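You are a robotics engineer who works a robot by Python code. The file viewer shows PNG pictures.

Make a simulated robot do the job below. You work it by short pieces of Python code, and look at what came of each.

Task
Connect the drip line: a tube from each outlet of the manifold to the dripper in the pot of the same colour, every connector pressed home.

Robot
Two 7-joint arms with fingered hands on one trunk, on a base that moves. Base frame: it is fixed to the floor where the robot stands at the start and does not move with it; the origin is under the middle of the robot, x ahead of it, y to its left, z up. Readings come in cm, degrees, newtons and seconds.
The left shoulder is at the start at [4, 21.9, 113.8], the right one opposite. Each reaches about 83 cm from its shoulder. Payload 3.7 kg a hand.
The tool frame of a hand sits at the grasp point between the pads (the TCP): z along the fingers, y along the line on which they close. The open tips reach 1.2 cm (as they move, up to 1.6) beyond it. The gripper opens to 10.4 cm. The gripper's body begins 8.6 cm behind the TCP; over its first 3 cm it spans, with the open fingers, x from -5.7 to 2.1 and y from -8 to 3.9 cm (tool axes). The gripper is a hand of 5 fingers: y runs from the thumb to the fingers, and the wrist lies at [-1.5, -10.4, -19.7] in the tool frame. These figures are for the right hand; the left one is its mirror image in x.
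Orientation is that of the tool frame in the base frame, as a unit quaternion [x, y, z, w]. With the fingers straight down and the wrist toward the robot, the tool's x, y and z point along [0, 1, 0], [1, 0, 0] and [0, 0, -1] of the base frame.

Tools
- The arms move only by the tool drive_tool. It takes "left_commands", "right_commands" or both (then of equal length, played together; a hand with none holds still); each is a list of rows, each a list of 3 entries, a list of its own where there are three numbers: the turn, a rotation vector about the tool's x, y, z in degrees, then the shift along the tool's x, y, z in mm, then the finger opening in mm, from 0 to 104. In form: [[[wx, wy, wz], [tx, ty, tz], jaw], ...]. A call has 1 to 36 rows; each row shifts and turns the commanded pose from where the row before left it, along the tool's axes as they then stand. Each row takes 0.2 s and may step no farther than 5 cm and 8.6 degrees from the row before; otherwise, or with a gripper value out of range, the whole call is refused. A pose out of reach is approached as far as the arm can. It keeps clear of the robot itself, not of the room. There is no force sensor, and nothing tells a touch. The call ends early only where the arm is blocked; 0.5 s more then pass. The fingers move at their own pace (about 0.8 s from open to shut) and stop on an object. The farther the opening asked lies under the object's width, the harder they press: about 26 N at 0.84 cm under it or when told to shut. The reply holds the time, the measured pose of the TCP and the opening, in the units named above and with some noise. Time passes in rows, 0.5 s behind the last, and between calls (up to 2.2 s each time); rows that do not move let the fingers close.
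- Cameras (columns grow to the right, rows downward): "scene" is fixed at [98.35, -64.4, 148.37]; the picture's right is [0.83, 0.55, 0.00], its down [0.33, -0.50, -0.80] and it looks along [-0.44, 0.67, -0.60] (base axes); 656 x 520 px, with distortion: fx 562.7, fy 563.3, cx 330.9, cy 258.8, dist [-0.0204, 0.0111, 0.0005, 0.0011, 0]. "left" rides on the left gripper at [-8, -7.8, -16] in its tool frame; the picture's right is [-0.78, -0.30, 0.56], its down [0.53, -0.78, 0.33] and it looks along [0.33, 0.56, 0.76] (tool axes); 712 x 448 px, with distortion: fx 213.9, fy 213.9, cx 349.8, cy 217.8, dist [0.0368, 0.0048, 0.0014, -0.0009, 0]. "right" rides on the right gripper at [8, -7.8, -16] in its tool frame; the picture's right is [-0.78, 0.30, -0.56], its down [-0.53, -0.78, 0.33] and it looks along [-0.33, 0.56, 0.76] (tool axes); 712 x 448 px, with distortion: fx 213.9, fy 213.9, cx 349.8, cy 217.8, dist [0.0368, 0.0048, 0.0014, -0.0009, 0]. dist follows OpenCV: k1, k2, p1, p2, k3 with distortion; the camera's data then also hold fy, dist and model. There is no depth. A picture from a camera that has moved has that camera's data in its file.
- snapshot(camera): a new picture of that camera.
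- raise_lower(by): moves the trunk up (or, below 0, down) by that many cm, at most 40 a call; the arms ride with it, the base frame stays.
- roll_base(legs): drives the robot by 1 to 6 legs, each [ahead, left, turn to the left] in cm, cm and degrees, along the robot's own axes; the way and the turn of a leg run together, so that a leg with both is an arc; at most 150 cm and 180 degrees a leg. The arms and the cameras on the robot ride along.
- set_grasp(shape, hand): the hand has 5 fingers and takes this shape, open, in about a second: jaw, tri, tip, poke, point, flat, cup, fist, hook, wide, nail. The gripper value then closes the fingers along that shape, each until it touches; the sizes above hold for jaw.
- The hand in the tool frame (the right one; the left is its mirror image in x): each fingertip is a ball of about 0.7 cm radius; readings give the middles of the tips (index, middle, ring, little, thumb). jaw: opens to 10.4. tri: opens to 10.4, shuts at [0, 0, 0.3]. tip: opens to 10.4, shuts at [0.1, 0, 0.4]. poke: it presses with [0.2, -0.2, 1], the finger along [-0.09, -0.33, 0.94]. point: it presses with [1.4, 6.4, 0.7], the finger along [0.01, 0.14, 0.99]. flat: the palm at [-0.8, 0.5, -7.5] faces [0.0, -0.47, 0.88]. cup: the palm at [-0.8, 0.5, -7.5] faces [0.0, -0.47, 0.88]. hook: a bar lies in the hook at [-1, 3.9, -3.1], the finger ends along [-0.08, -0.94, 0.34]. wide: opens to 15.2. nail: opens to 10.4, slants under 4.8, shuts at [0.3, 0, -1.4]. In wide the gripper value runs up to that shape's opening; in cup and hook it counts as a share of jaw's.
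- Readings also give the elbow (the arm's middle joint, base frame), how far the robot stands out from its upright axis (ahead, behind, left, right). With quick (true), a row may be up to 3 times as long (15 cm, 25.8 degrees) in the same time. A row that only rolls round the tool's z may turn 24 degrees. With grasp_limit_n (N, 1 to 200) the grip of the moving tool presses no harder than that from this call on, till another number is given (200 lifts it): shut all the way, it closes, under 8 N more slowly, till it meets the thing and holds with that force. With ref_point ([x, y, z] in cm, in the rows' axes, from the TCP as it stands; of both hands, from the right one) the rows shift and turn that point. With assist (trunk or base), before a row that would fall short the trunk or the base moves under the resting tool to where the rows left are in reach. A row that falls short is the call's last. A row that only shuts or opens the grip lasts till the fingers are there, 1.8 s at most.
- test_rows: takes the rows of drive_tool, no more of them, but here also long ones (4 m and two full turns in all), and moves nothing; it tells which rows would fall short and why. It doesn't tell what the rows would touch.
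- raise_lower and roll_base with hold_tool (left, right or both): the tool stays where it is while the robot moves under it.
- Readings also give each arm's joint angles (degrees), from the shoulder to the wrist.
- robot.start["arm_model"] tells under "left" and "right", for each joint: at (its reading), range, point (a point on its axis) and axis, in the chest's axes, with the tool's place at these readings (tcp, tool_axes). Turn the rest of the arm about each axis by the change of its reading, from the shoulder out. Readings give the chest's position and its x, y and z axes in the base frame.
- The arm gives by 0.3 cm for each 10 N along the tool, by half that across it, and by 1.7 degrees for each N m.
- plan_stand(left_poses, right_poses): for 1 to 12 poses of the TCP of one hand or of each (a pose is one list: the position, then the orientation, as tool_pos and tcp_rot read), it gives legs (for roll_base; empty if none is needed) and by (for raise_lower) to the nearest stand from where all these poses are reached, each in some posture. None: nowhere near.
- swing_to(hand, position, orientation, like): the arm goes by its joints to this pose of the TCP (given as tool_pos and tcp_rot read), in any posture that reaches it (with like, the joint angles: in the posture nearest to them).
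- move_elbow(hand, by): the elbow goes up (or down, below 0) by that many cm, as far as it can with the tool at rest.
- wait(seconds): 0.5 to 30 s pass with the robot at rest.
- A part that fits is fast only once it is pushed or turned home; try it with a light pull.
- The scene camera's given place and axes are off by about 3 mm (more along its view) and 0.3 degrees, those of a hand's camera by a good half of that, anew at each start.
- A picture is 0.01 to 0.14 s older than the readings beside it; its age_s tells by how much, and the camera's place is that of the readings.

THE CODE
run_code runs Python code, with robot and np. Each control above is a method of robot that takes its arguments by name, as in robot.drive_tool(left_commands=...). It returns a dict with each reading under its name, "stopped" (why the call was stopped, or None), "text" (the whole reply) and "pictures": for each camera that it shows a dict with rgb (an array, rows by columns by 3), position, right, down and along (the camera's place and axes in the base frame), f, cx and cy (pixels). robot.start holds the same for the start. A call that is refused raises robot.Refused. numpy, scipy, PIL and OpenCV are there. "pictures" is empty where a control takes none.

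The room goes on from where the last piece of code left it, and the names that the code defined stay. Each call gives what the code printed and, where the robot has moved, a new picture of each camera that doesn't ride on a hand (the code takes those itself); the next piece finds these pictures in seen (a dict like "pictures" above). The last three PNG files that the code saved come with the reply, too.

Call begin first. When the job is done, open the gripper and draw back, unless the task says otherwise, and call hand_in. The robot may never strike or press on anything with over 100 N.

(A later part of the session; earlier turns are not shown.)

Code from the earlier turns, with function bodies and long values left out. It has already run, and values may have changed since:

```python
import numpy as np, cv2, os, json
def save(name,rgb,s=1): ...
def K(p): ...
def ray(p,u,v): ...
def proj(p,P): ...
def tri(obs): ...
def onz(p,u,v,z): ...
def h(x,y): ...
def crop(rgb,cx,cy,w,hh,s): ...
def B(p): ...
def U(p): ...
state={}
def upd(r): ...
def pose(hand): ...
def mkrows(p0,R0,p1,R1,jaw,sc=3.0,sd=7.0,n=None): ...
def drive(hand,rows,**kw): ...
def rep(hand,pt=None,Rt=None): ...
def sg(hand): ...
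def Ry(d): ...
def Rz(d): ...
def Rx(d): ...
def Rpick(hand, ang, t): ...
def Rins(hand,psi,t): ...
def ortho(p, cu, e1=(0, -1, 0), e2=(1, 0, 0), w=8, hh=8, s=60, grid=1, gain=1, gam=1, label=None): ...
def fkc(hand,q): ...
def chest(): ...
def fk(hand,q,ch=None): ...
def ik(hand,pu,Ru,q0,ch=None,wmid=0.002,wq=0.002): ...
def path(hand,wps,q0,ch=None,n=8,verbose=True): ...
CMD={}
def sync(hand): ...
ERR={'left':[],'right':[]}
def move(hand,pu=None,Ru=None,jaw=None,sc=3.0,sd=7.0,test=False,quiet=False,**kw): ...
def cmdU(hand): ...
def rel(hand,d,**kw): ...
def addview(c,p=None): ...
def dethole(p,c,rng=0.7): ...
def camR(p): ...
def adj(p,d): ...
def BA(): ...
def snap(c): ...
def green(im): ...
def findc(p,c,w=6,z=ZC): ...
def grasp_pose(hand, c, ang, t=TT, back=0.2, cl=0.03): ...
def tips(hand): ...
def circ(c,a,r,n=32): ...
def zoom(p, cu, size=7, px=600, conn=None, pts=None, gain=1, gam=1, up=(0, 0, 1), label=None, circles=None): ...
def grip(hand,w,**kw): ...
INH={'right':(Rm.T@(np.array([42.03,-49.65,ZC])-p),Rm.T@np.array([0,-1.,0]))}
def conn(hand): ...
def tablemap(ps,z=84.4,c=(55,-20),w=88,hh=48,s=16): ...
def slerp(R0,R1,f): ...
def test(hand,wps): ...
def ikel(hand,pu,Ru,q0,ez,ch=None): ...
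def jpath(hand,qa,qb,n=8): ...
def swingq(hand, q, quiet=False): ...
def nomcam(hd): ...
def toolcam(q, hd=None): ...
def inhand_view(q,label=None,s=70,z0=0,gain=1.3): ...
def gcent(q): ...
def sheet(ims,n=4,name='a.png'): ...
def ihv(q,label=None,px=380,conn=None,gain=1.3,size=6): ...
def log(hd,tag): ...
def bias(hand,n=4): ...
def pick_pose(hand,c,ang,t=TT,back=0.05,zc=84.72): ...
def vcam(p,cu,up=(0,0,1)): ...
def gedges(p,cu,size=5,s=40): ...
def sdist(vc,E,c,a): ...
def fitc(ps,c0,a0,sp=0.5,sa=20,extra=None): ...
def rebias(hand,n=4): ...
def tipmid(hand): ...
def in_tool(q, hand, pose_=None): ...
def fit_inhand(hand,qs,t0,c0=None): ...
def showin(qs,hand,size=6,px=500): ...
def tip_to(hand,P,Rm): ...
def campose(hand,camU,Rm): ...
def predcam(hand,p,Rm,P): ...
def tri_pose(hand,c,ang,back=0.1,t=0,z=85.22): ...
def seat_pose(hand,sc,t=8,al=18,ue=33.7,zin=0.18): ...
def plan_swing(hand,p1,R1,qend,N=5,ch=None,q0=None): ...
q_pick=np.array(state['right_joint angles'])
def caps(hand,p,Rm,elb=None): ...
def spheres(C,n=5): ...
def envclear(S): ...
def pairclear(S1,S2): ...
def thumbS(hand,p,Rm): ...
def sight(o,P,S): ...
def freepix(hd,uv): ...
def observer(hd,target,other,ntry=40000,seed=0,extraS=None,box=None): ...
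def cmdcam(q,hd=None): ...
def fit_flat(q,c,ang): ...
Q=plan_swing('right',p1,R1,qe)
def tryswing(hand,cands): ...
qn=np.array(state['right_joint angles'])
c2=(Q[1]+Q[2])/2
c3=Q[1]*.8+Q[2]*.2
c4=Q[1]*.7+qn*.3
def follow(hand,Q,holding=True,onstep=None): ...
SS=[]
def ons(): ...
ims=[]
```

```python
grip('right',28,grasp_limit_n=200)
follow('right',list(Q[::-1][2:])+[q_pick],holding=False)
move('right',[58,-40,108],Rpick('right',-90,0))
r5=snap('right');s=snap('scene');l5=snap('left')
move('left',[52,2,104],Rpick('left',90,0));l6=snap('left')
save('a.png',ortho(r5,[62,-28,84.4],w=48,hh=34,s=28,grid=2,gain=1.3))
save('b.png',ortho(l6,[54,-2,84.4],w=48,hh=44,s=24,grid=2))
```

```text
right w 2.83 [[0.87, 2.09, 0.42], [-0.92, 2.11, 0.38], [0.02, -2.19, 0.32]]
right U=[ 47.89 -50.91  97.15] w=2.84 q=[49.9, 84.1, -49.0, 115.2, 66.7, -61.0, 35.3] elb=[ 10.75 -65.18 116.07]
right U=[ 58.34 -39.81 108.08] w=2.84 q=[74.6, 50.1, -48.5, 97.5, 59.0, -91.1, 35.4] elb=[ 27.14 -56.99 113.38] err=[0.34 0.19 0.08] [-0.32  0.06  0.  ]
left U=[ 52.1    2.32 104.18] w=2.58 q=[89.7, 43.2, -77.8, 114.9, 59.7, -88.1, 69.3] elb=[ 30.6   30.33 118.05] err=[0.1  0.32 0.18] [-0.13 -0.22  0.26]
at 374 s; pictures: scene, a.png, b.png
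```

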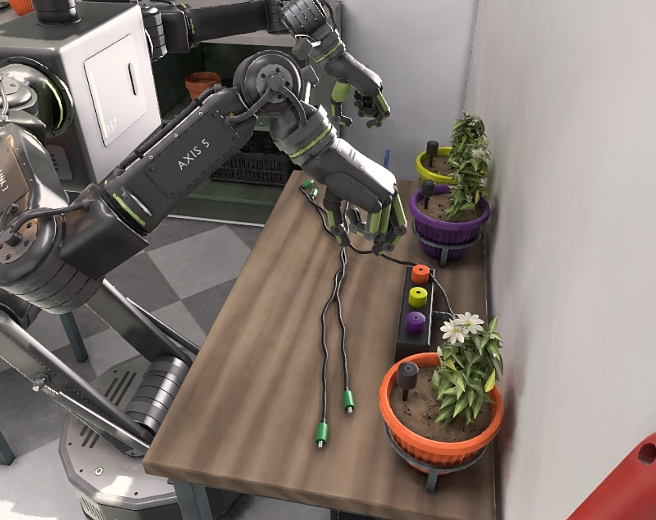

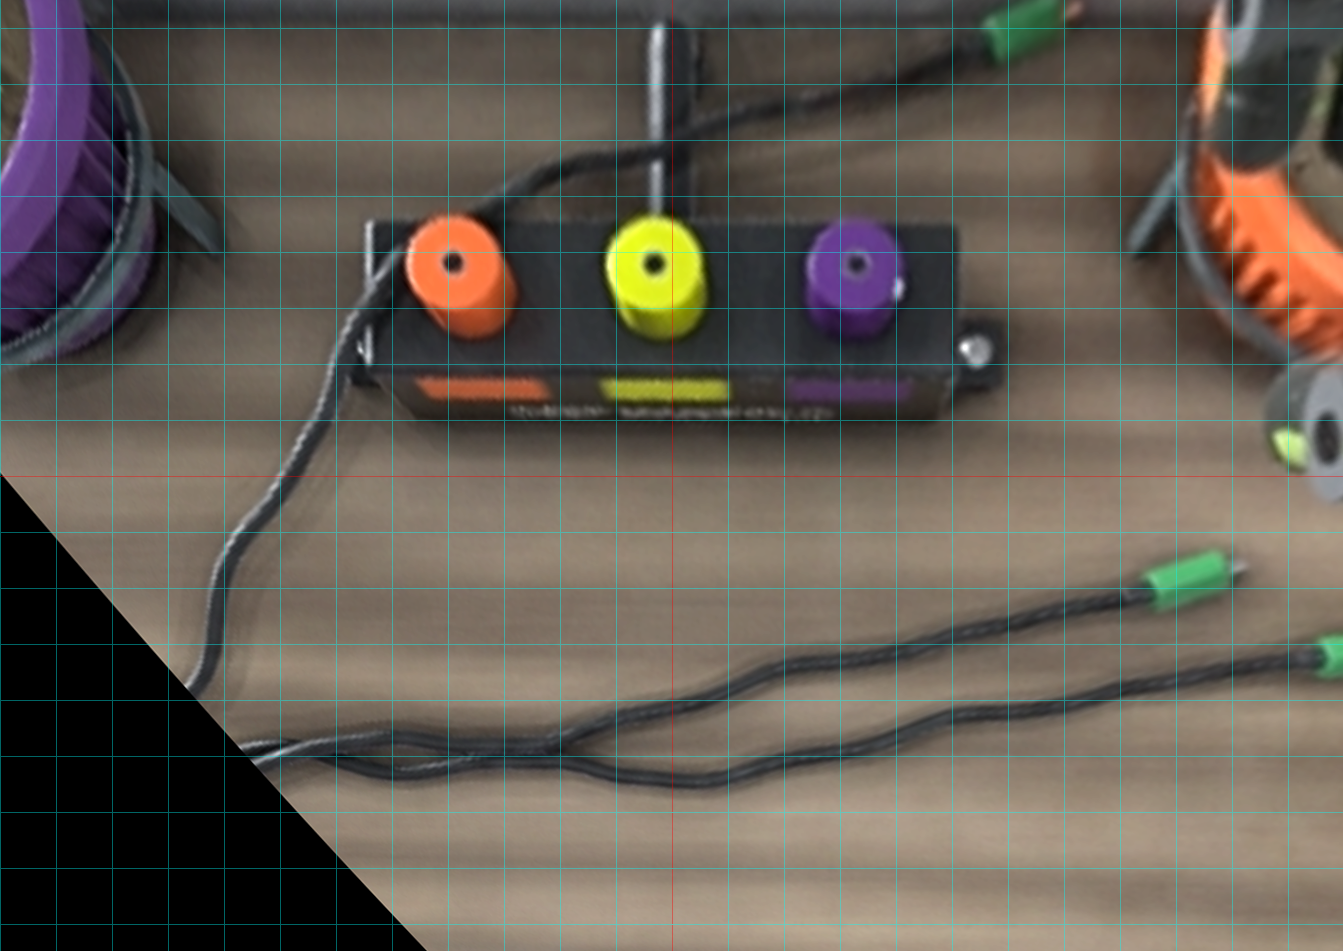

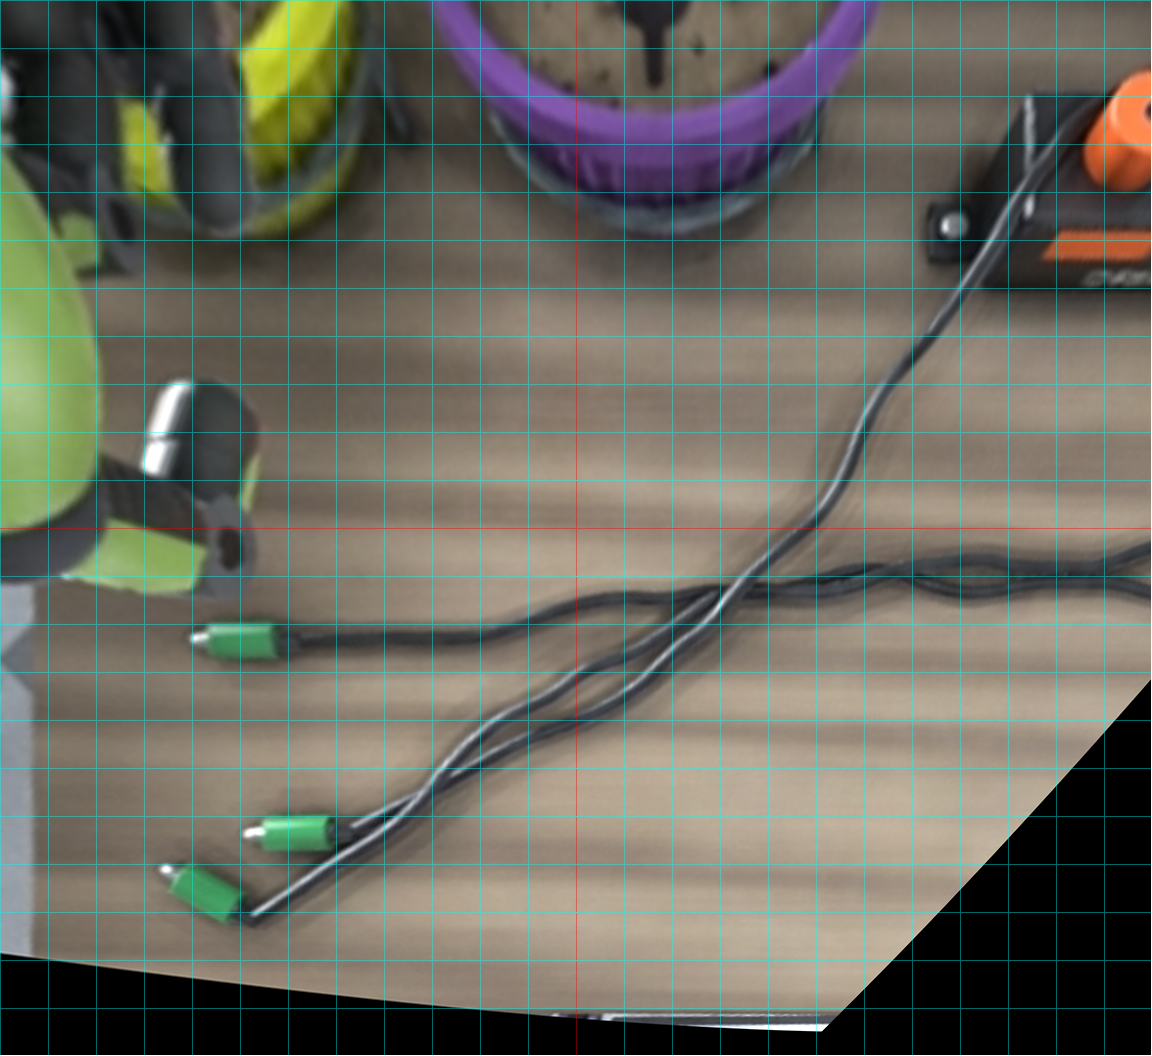

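```python
def tubeZ(ps,P,d,rng=2.5):
    # find the point of a dark tube in the plane through P normal to d
    d=np.array(d,float);d/=np.linalg.norm(d);e1=np.cross(d,[0,0,1.]);e1/=np.linalg.norm(e1);e2=np.cross(e1,d);acc=0
    for p in ps:
        g=np.mean([ortho(p,np.array(P)+d*k,e1,e2,2*rng,2*rng,20,grid=0).astype(np.float32).min(2)*0+ortho(p,np.array(P)+d*k,e1,e2,2*rng,2*rng,20,grid=0)[...,0] for k in(-.3,0,.3)],0)
        g=g[:-1,:-1];g=g/np.median(g);acc=acc+cv2.GaussianBlur(g,(0,0),5)
    y,x=np.unravel_index(acc.argmin(),acc.shape)
    return np.array(P)+e1*((x+.5)/20-rng)-e2*((y+.5)/20-rng)
for P in ([57,-13.2,87],[58.5,-14,87.6],[60,-15.2,88.1],[61.5,-16.2,88.5]):
    print(tubeZ([r5,l6,l5],P,[.85,-.5,.2],1.8))
save('a.png',np.hstack([ortho(x,[60,-15.2,88.1],w=10,hh=10,s=50,gain=1.3) for x in (r5,l6,l5)]))
```

```text
[ 56.84 -13.37  87.27]
[ 58.42 -14.1   87.72]
[ 59.95 -15.37  87.88]
[ 60.55 -17.12  90.24]
at 374 s; pictures: a.png
```

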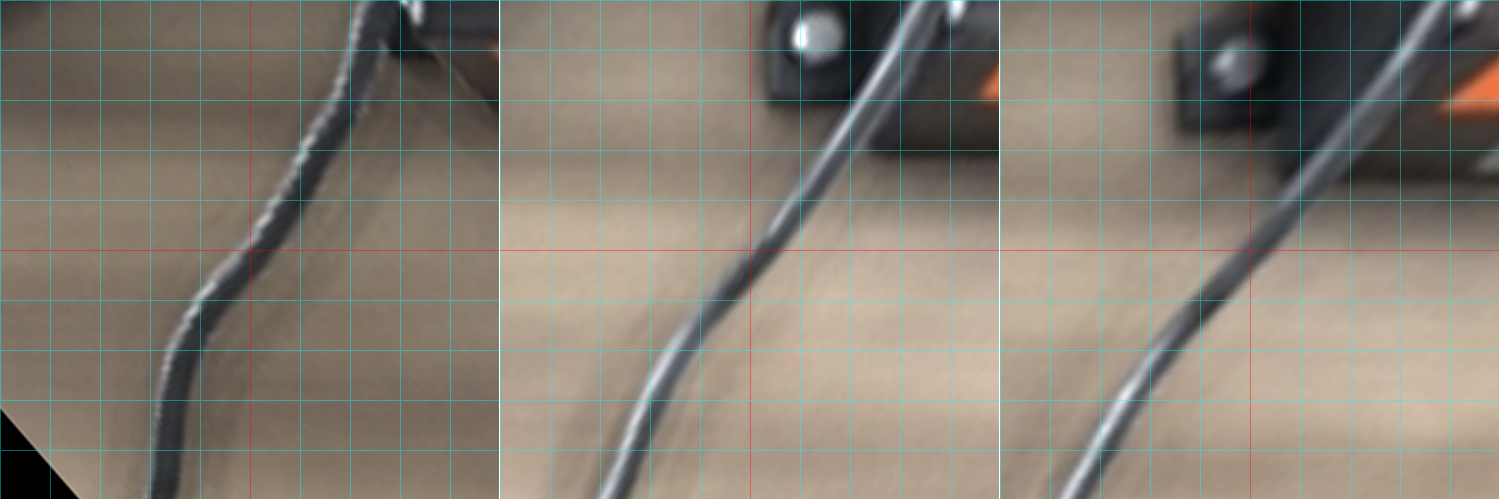

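```python
move('left',[46,14,108],Rpick('left',90,0))
Rm=Rpick('right',-39,0);p=np.array([59.2,-14.75,87.85])-Rm@[0,-0.1,-0.1]
test('right',[(p+[-2,-2,9],Rm),(p,Rm),([57,-22,112],Rm)])
move('right',p+[-2,-2,10],Rm,jaw=26)
move('right',p+[0,0,2.5],Rm,sc=2)
q=snap('right');a=crop(q['rgb'],340,260,160,120,4)
move('right',p,Rm,sc=1)
q=snap('right');b=crop(q['rgb'],340,260,160,120,4)
save('a.png',np.hstack([a,b]))
```

```text
left U=[ 45.95  14.39 108.04] w=2.58 q=[91.9, 68.4, -70.7, 126.1, 71.9, -86.0, 56.1] elb=[ 19.    38.88 119.41] err=[-0.05  0.39  0.04] [-0.1  -0.06  0.16]
14 every row is in reach
right U=[ 57.32 -16.56  97.7 ] w=2.7 q=[67.7, 27.5, -57.2, 89.9, 67.7, -73.4, 1.8] elb=[ 33.66 -47.04 107.65] err=[ 0.05  0.11 -0.05] [ 0.04 -0.16  0.26]
right U=[ 59.21 -14.53  90.29] w=2.7 q=[62.3, 22.6, -60.1, 80.7, 63.0, -65.2, -3.0] elb=[ 33.17 -43.85 104.76] err=[-0.05  0.14  0.04] [0.   0.   0.26]
right U=[ 59.32 -14.58  87.88] w=2.7 q=[60.0, 22.3, -60.7, 79.3, 61.8, -62.5, -4.2] elb=[ 32.88 -43.94 103.47] err=[0.06 0.1  0.13] [ 0.04 -0.16  0.26]
at 382 s; pictures: scene, a.png
```

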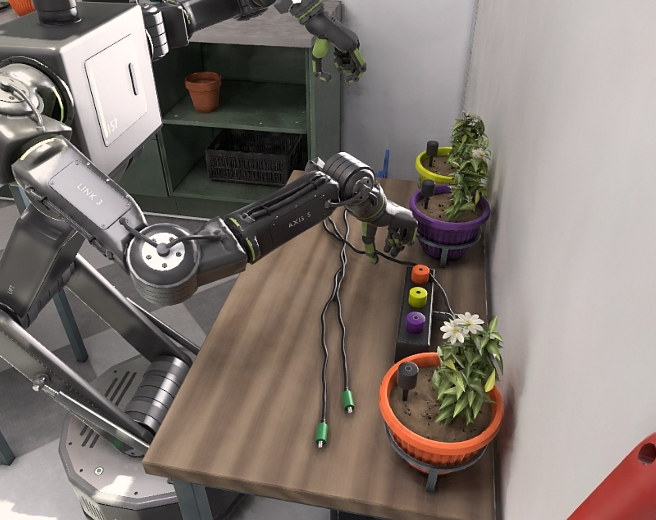

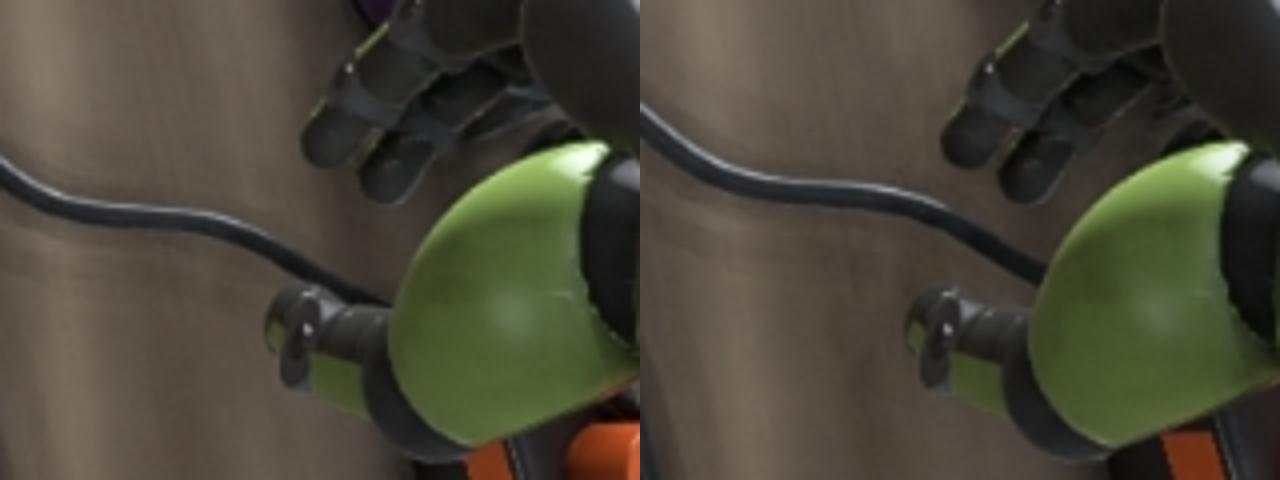

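```python
grip('right',0,grasp_limit_n=10);upd(robot.wait(seconds=0.5))
q=snap('right');a=crop(q['rgb'],340,260,160,120,4)
rel('right',[-1,-1,4],sc=1);rel('right',[0,-4,9],sc=1.2)
q=snap('right');b=crop(q['rgb'],340,260,160,120,4)
save('a.png',np.hstack([a,b]));save('l.png',snap('left')['rgb'],2)
```

```text
right w 0.01 [[0.91, 0.42, 0.53], [-0.88, 0.4, 0.52], [0.01, -1.37, 0.45]]
right U=[ 58.32 -15.64  91.85] w=0.01 q=[63.4, 25.6, -60.2, 85.2, 64.4, -66.7, -0.9] elb=[ 33.09 -45.63 105.2 ] err=[0.05 0.03 0.1 ] [ 0.04 -0.16  0.26]
right U=[ 58.28 -19.66 100.93] w=0.01 q=[70.8, 30.1, -54.7, 88.0, 72.3, -76.4, -2.0] elb=[ 33.32 -48.2  109.68] err=[0.02 0.01 0.18] [ 0.04 -0.16  0.26]
at 388 s; pictures: scene, a.png, l.png
```

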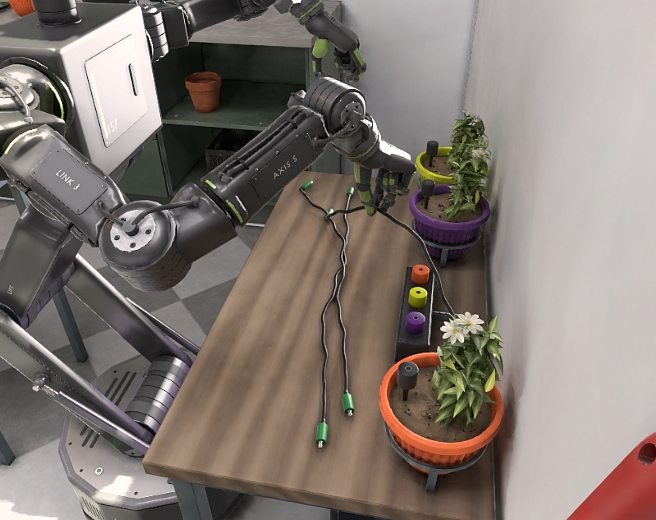

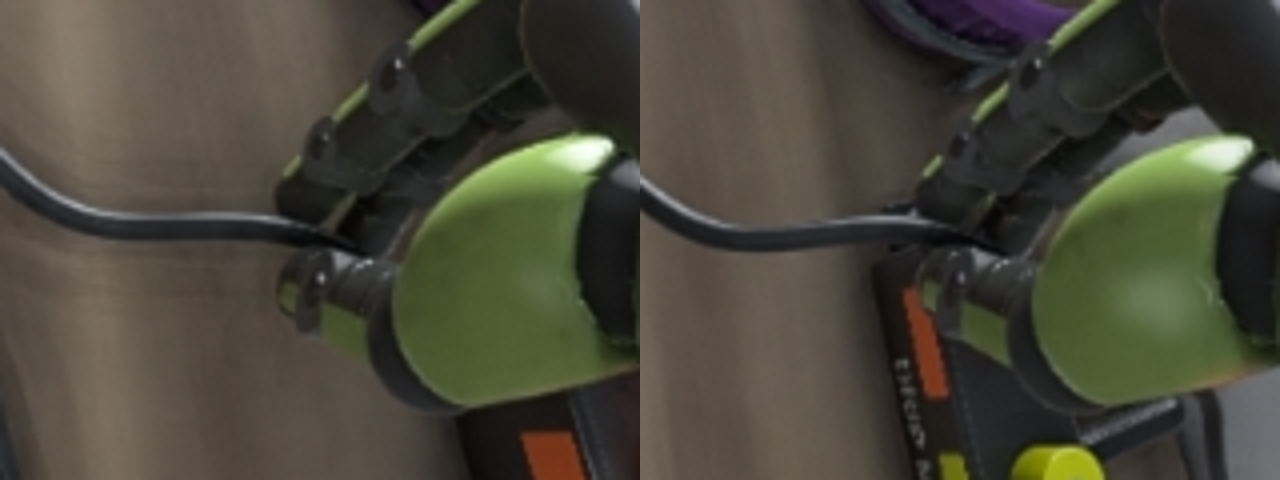

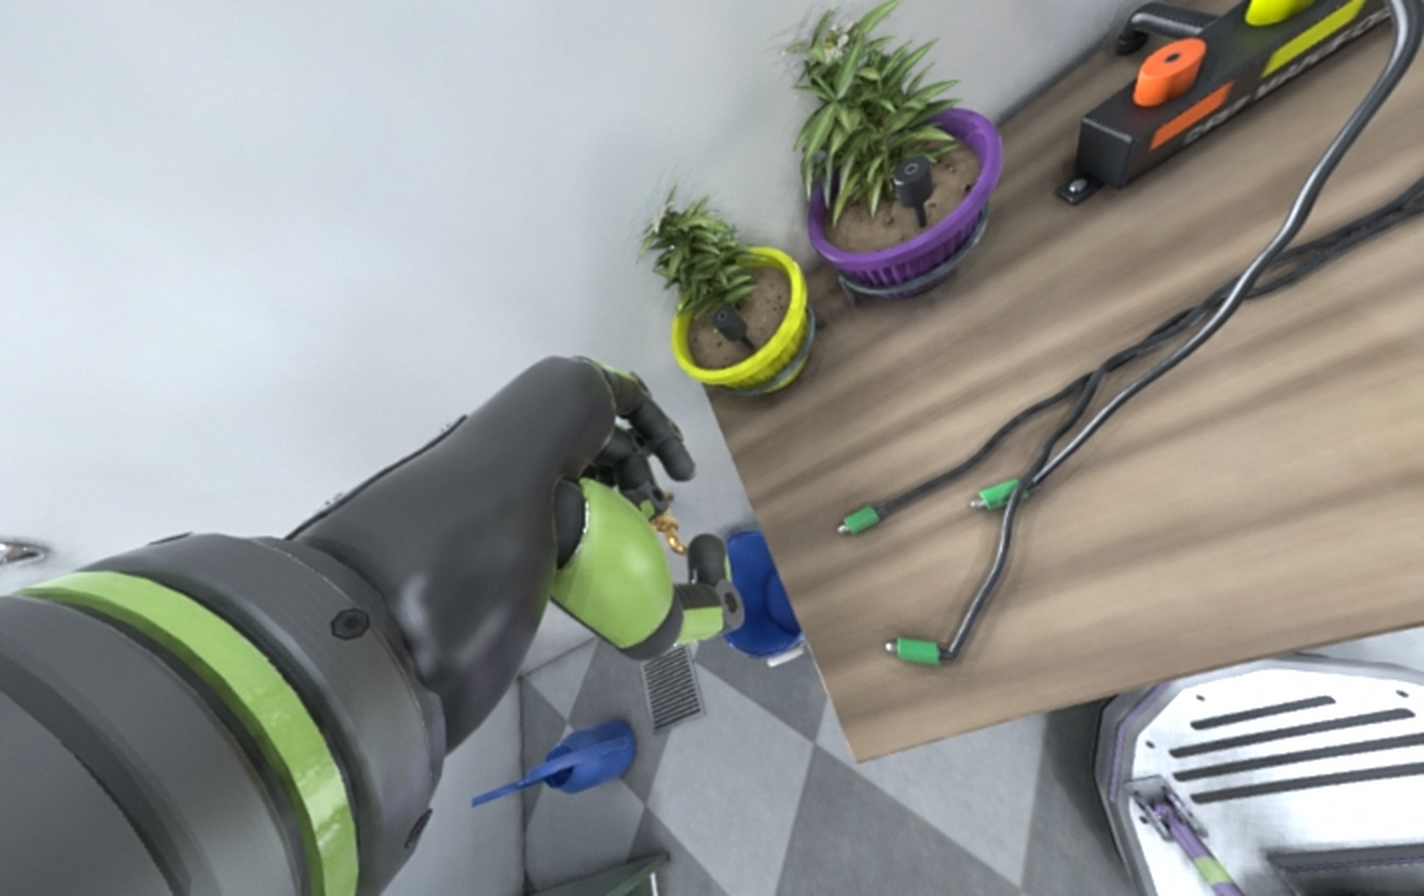

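```python
move('right',[57,-22,110],Rpick('right',-55,0),sc=1.2)
s1=snap('scene')
move('right',[55,-22,117],Rpick('right',-70,0),sc=1.2)
save('l.png',snap('left')['rgb'],2);save('a.png',s1['rgb'])
```

```text
right U=[ 56.89 -22.09 110.11] w=0.01 q=[80.3, 32.4, -52.8, 93.7, 69.8, -87.1, 18.5] elb=[ 33.7  -49.11 114.69] err=[-0.11 -0.09  0.11] [ 0.23  0.11 -0.05]
right U=[ 54.9  -22.07 117.01] w=0.01 q=[89.8, 29.3, -52.4, 95.4, 67.0, -99.5, 36.4] elb=[ 34.61 -47.8  119.18] err=[-0.1  -0.07  0.01] [-0.24  0.09 -0.13]
at 392 s; pictures: scene, l.png, a.png
```

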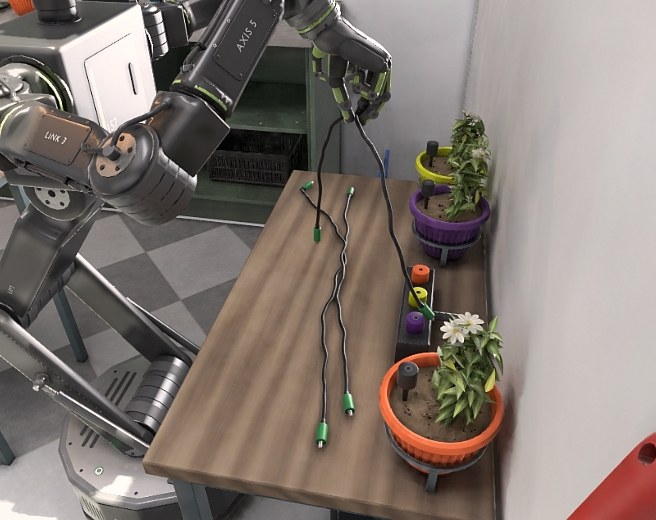

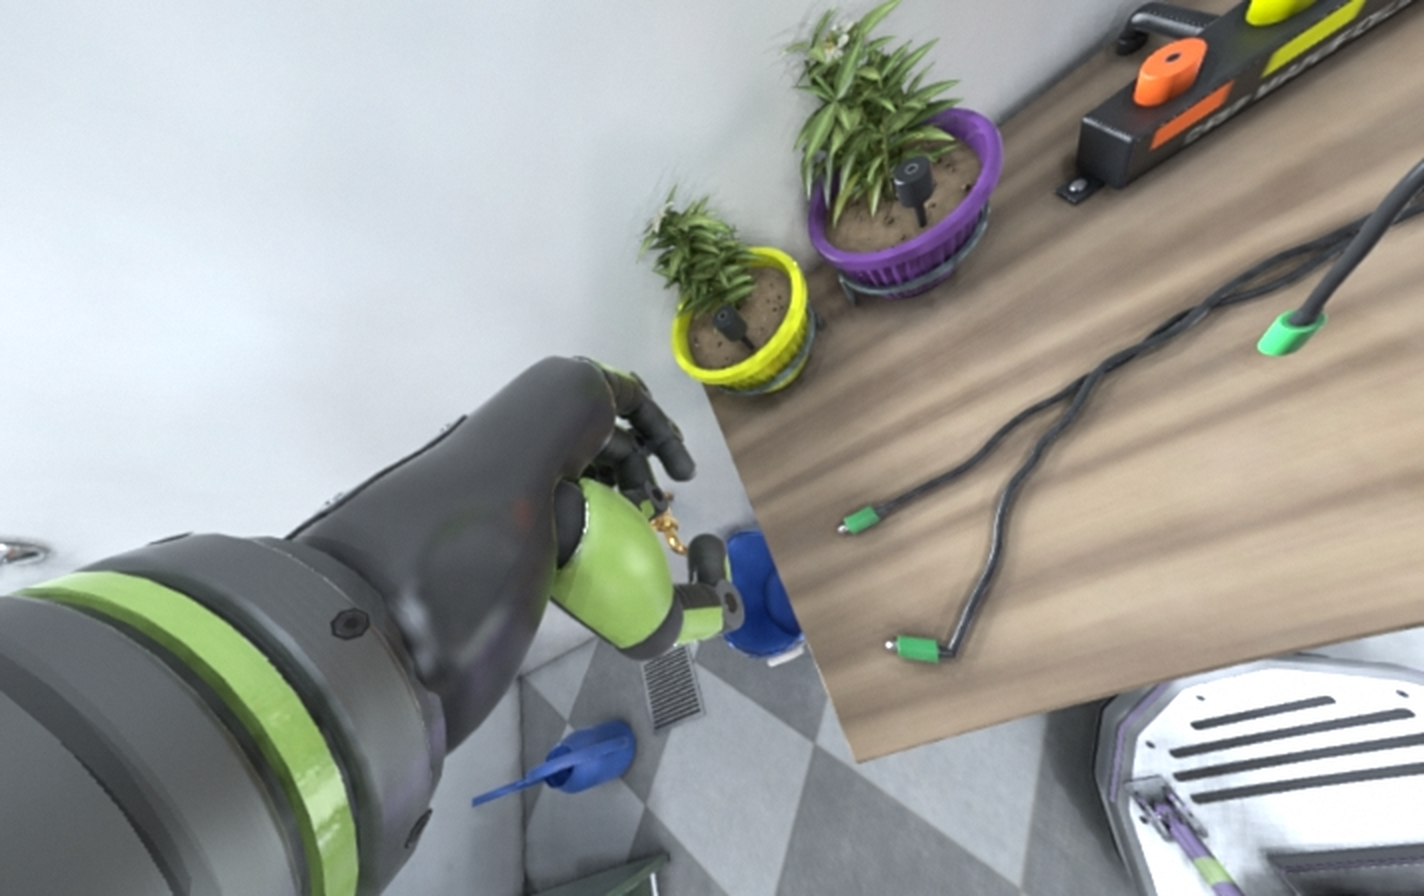

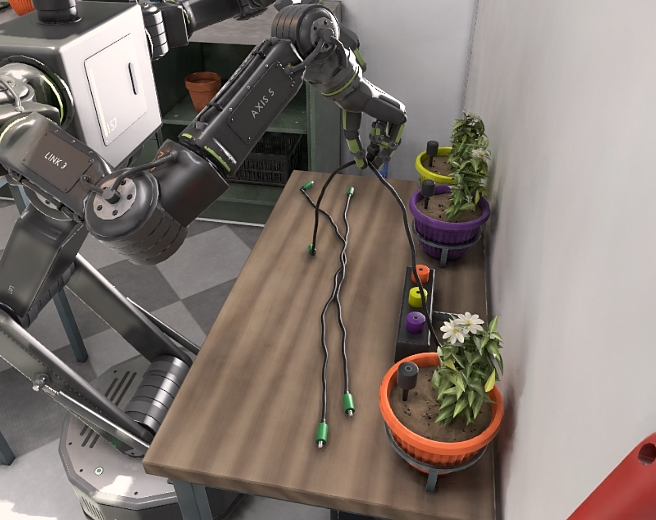

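```python
upd(robot.raise_lower(by=4));sync('right');sync('left')
move('left',[44,20,112],None)
move('right',[55,-24,123],None,sc=1.2)
move('right',[47,-32,123],Rpick('right',-90,0),sc=1.0)
upd(robot.wait(seconds=1))
save('l.png',snap('right')['rgb'],2)
```

```text
left U=[ 43.78  19.76 112.05] w=2.58 q=[91.5, 79.4, -69.5, 126.5, 76.4, -81.9, 46.8] elb=[ 13.51  40.89 122.8 ] err=[-0.22 -0.24  0.05] [-0.1  -0.06 -0.16]
right U=[ 54.95 -24.12 123.04] w=0.01 q=[91.9, 31.2, -50.9, 93.8, 69.3, -100.8, 33.7] elb=[ 34.13 -48.69 124.19] err=[-0.05 -0.12  0.04] [0. 0. 0.]
right U=[ 47.03 -32.21 123.04] w=0.01 q=[104.0, 50.8, -63.4, 113.8, 79.6, -103.2, 58.6] elb=[ 26.64 -56.94 127.86] err=[ 0.03 -0.21  0.04] [ 0.03 -0.25  0.1 ]
at 401 s; pictures: scene, l.png
```

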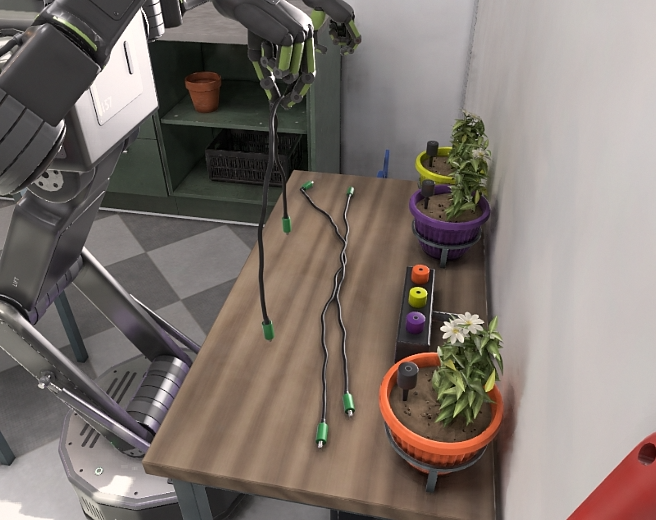

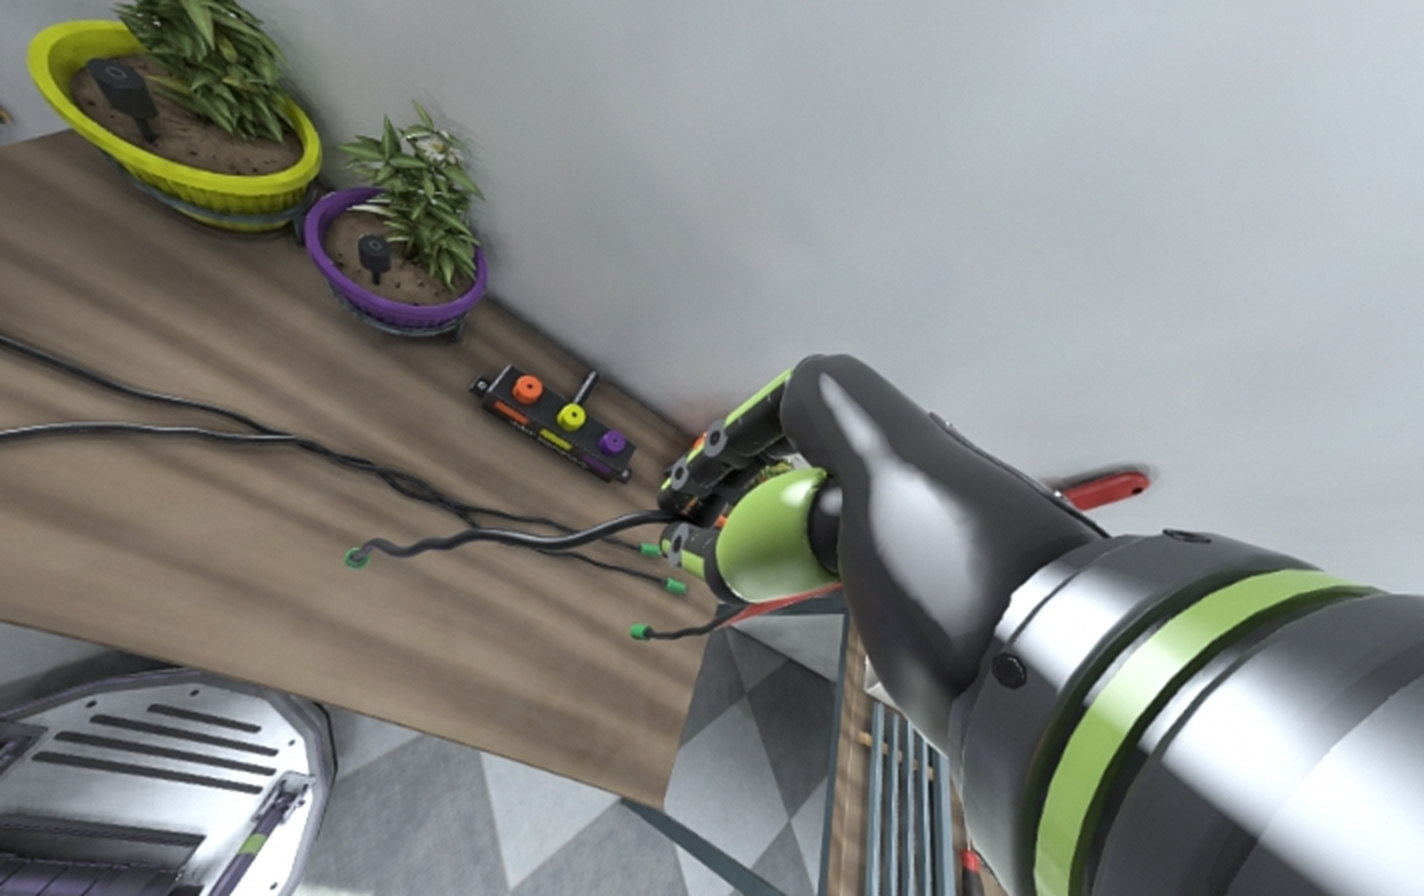

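```python
q=snap('right');s=snap('scene')
print(U(tri([(q,*h(356,558)),(s,287,226)])[0]),U(tri([(q,*h(640,632)),(s,268,330)])[0]))
move('right',[45,-33,116],None,sc=1.2)
move('right',[44,-22,112],None,sc=1.2)
s1=snap('scene')
move('right',[44,-14,107],None,sc=1.2)
save('a.png',s1['rgb']);save('l.png',snap('right')['rgb'],2)
```

```text
[ 43.21 -19.94  95.27] [ 46.83 -44.96  95.13]
right U=[ 44.89 -32.98 115.93] w=0.01 q=[95.2, 58.2, -64.7, 126.1, 75.1, -97.4, 63.4] elb=[ 24.49 -59.91 124.15] err=[-0.11  0.02 -0.07] [ 0.03 -0.25  0.1 ]
right U=[ 43.85 -22.08 112.15] w=0.01 q=[93.3, 38.6, -71.5, 128.0, 66.6, -102.6, 82.6] elb=[ 32.08 -52.23 124.06] err=[-0.15 -0.08  0.15] [-0.03 -0.16  0.1 ]
right U=[ 43.94 -13.99 107.06] w=0.01 q=[92.8, 24.1, -82.4, 122.5, 59.4, -100.4, 93.7] elb=[ 35.85 -45.06 123.49] err=[-0.06  0.01  0.06] [-0.03 -0.16  0.1 ]
at 408 s; pictures: scene, a.png, l.png
```

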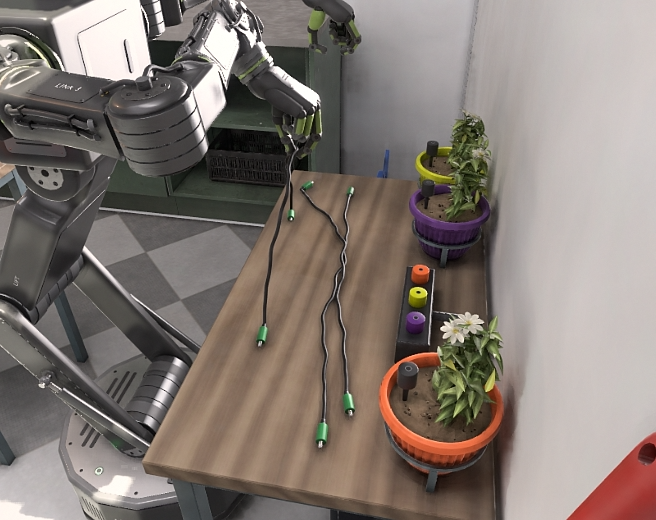

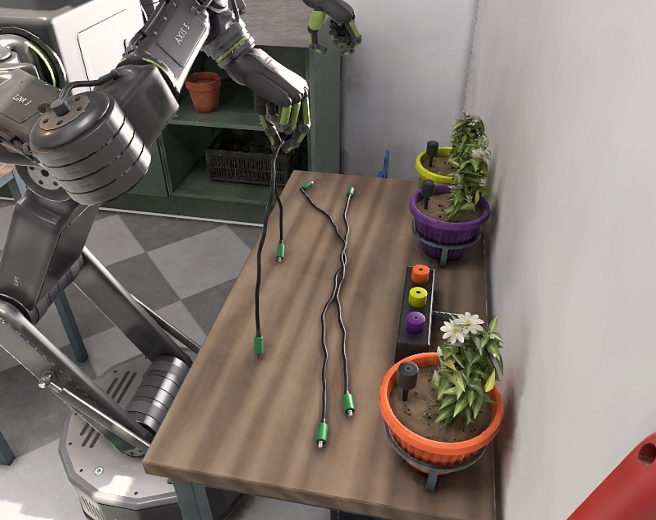

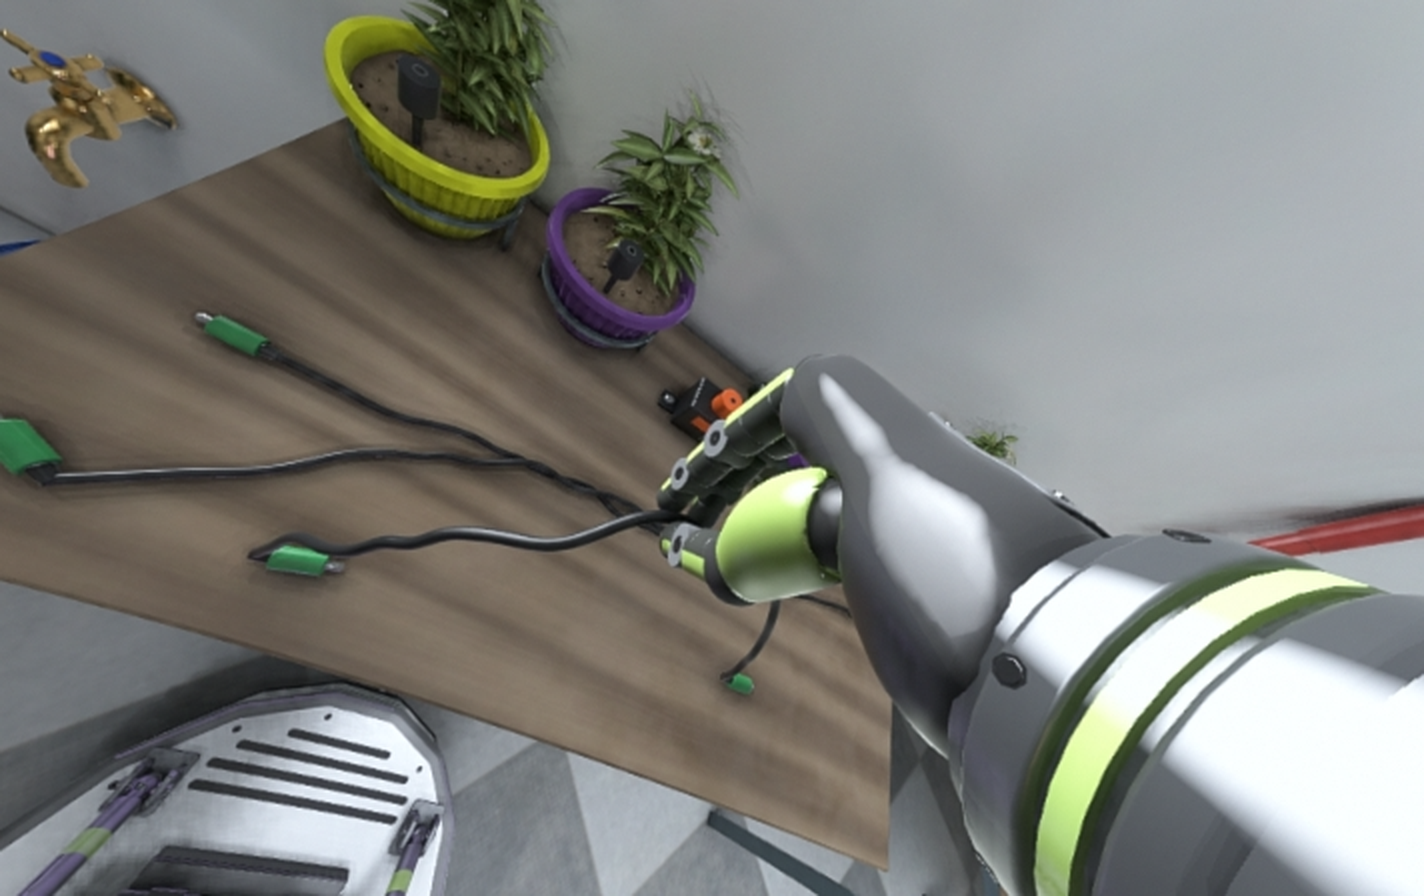

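```python
move('right',[45,-10,109],Rpick('right',-90,-35),sc=1.2,sd=5)
upd(robot.wait(seconds=1));a=snap('right')['rgb']
move('right',[45,-15,103],Rpick('right',-90,-30),sc=1.0)
b=snap('right')['rgb']
move('right',[43,-19,95],Rpick('right',-90,-10),sc=1.0)
c=snap('right')['rgb']
save('a.png',np.vstack([np.hstack([a,b]),np.hstack([c,c*0])]))
```

```text
right U=[ 44.85  -9.95 109.09] w=0.01 q=[78.2, 36.8, -72.0, 128.5, 49.9, -73.7, 103.2] elb=[ 32.34 -51.17 117.19] err=[-0.15  0.05  0.09] [ 0.19 -0.02  0.01]
right U=[ 44.93 -15.06 103.03] w=0.01 q=[72.8, 45.8, -76.7, 130.9, 44.9, -68.4, 98.1] elb=[ 28.85 -54.86 115.41] err=[-0.07 -0.06  0.03] [ 0.41 -0.22  0.19]
right U=[ 42.9  -19.02  95.02] w=0.01 q=[71.7, 42.1, -87.5, 131.4, 36.0, -82.4, 94.5] elb=[ 30.23 -53.35 114.16] err=[-0.1  -0.02  0.02] [0.37 0.12 0.11]
at 416 s; pictures: scene, a.png
```

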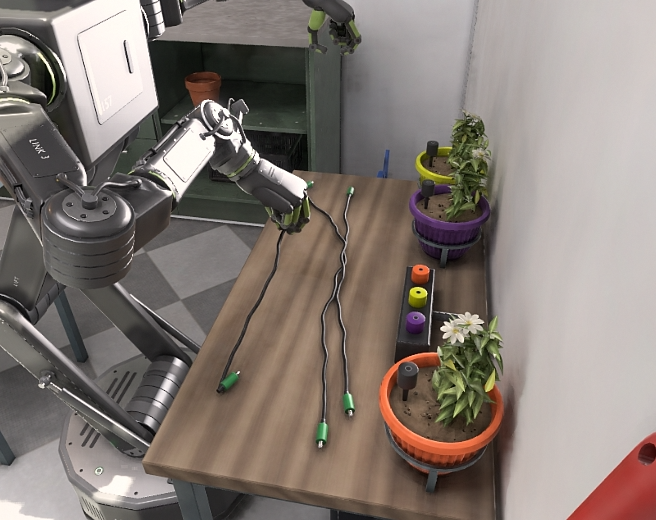

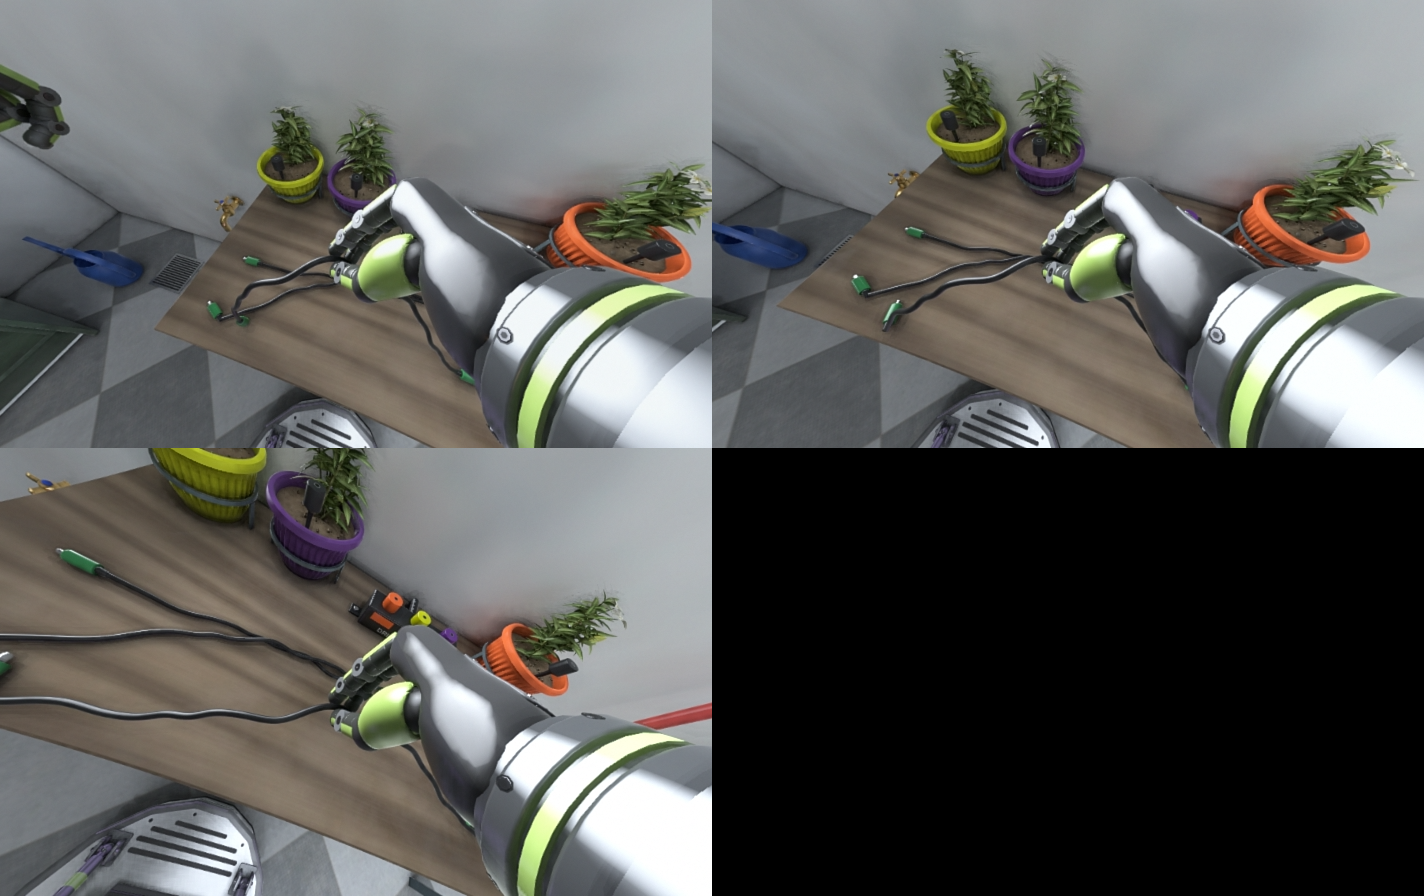

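```python
move('right',[43,-22,87],Rpick('right',-95,0),sc=1.0)
s1=snap('scene')
move('right',[43,-11,86.5],Rpick('right',-95,0),sc=1.0)
save('a.png',s1['rgb'])
```

```text
right U=[ 42.92 -21.88  86.96] w=0.01 q=[64.8, 38.3, -95.9, 124.4, 24.0, -87.3, 96.9] elb=[ 29.96 -51.67 110.81] err=[-0.08  0.12 -0.04] [ 0.33 -0.33  0.14]
right U=[ 43.13 -10.83  86.63] w=0.01 q=[64.4, 17.0, -94.8, 112.2, 26.0, -95.5, 100.7] elb=[ 34.16 -40.84 108.03] err=[0.13 0.17 0.13] [ 0.18 -0.29  0.14]
at 421 s; pictures: scene, a.png
```

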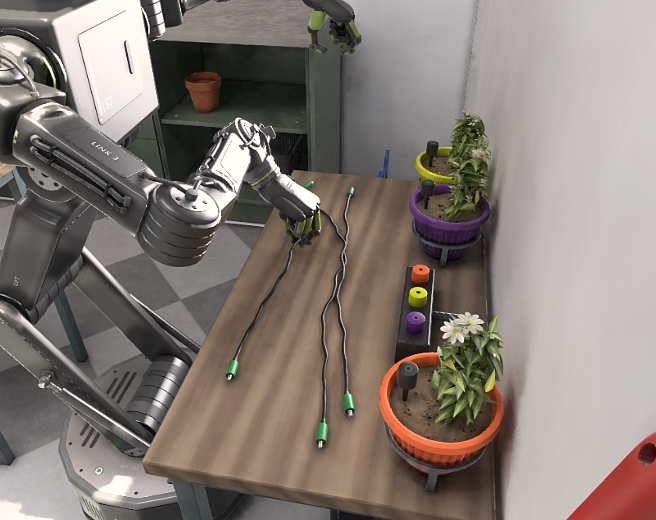

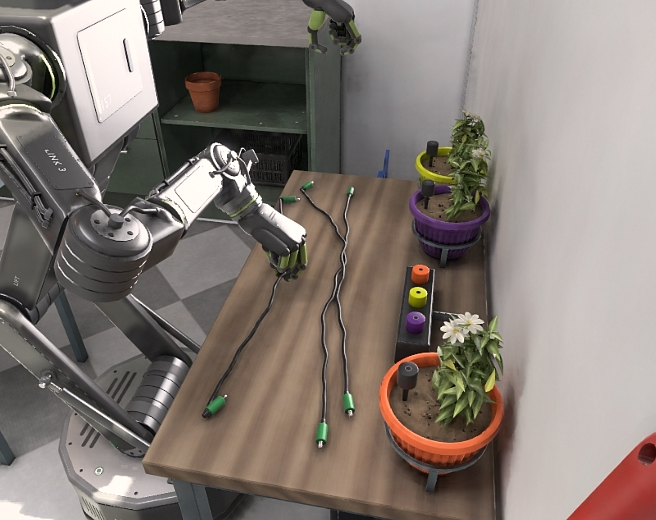

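```python
grip('right',30,grasp_limit_n=200);upd(robot.wait(seconds=0.5));rel('right',[0,0,8],sc=1.5)
upd(robot.set_grasp(shape='nail',hand='right'));grip('right',26)
move('right',[45,-46,97],Rpick('right',-90,0))
move('left',[48,6,104],Rpick('left',90,0))
r5=snap('right');l5=snap('left')
save('a.png',np.vstack([ortho(l5,[48,-2,84.4],w=48,hh=34,s=20,grid=2),ortho(r5,[48,-38,84.4],w=48,hh=34,s=20,grid=2)]))
```

```text
right w 2.92 [[0.91, 2.15, 0.37], [-0.97, 2.19, 0.4], [-0.01, -2.33, 0.36]]
right U=[ 43.01 -11.05  94.52] w=2.92 q=[70.9, 17.0, -86.9, 118.6, 35.4, -104.0, 98.5] elb=[ 35.56 -41.17 111.97] err=[ 0.01 -0.05  0.02] [ 0.33 -0.33  0.14]
right w 2.72 [[0.15, 1.96, -1.45], [-0.91, -0.43, -4.72], [0.22, -2.21, -1.53]]
right U=[ 44.91 -46.14  96.84] w=2.64 q=[71.4, 84.7, -81.2, 125.1, 54.7, -56.7, 51.5] elb=[ 11.03 -64.88 120.42] err=[-0.09 -0.14 -0.16] [ 0.16 -0.03 -0.16]
left U=[ 48.08   5.93 104.12] w=2.58 q=[84.1, 53.3, -78.8, 125.4, 55.9, -85.0, 70.9] elb=[ 26.53  34.64 120.22] err=[ 0.08 -0.07  0.12] [0.03 0.16 0.16]
at 433 s; pictures: scene, a.png
```

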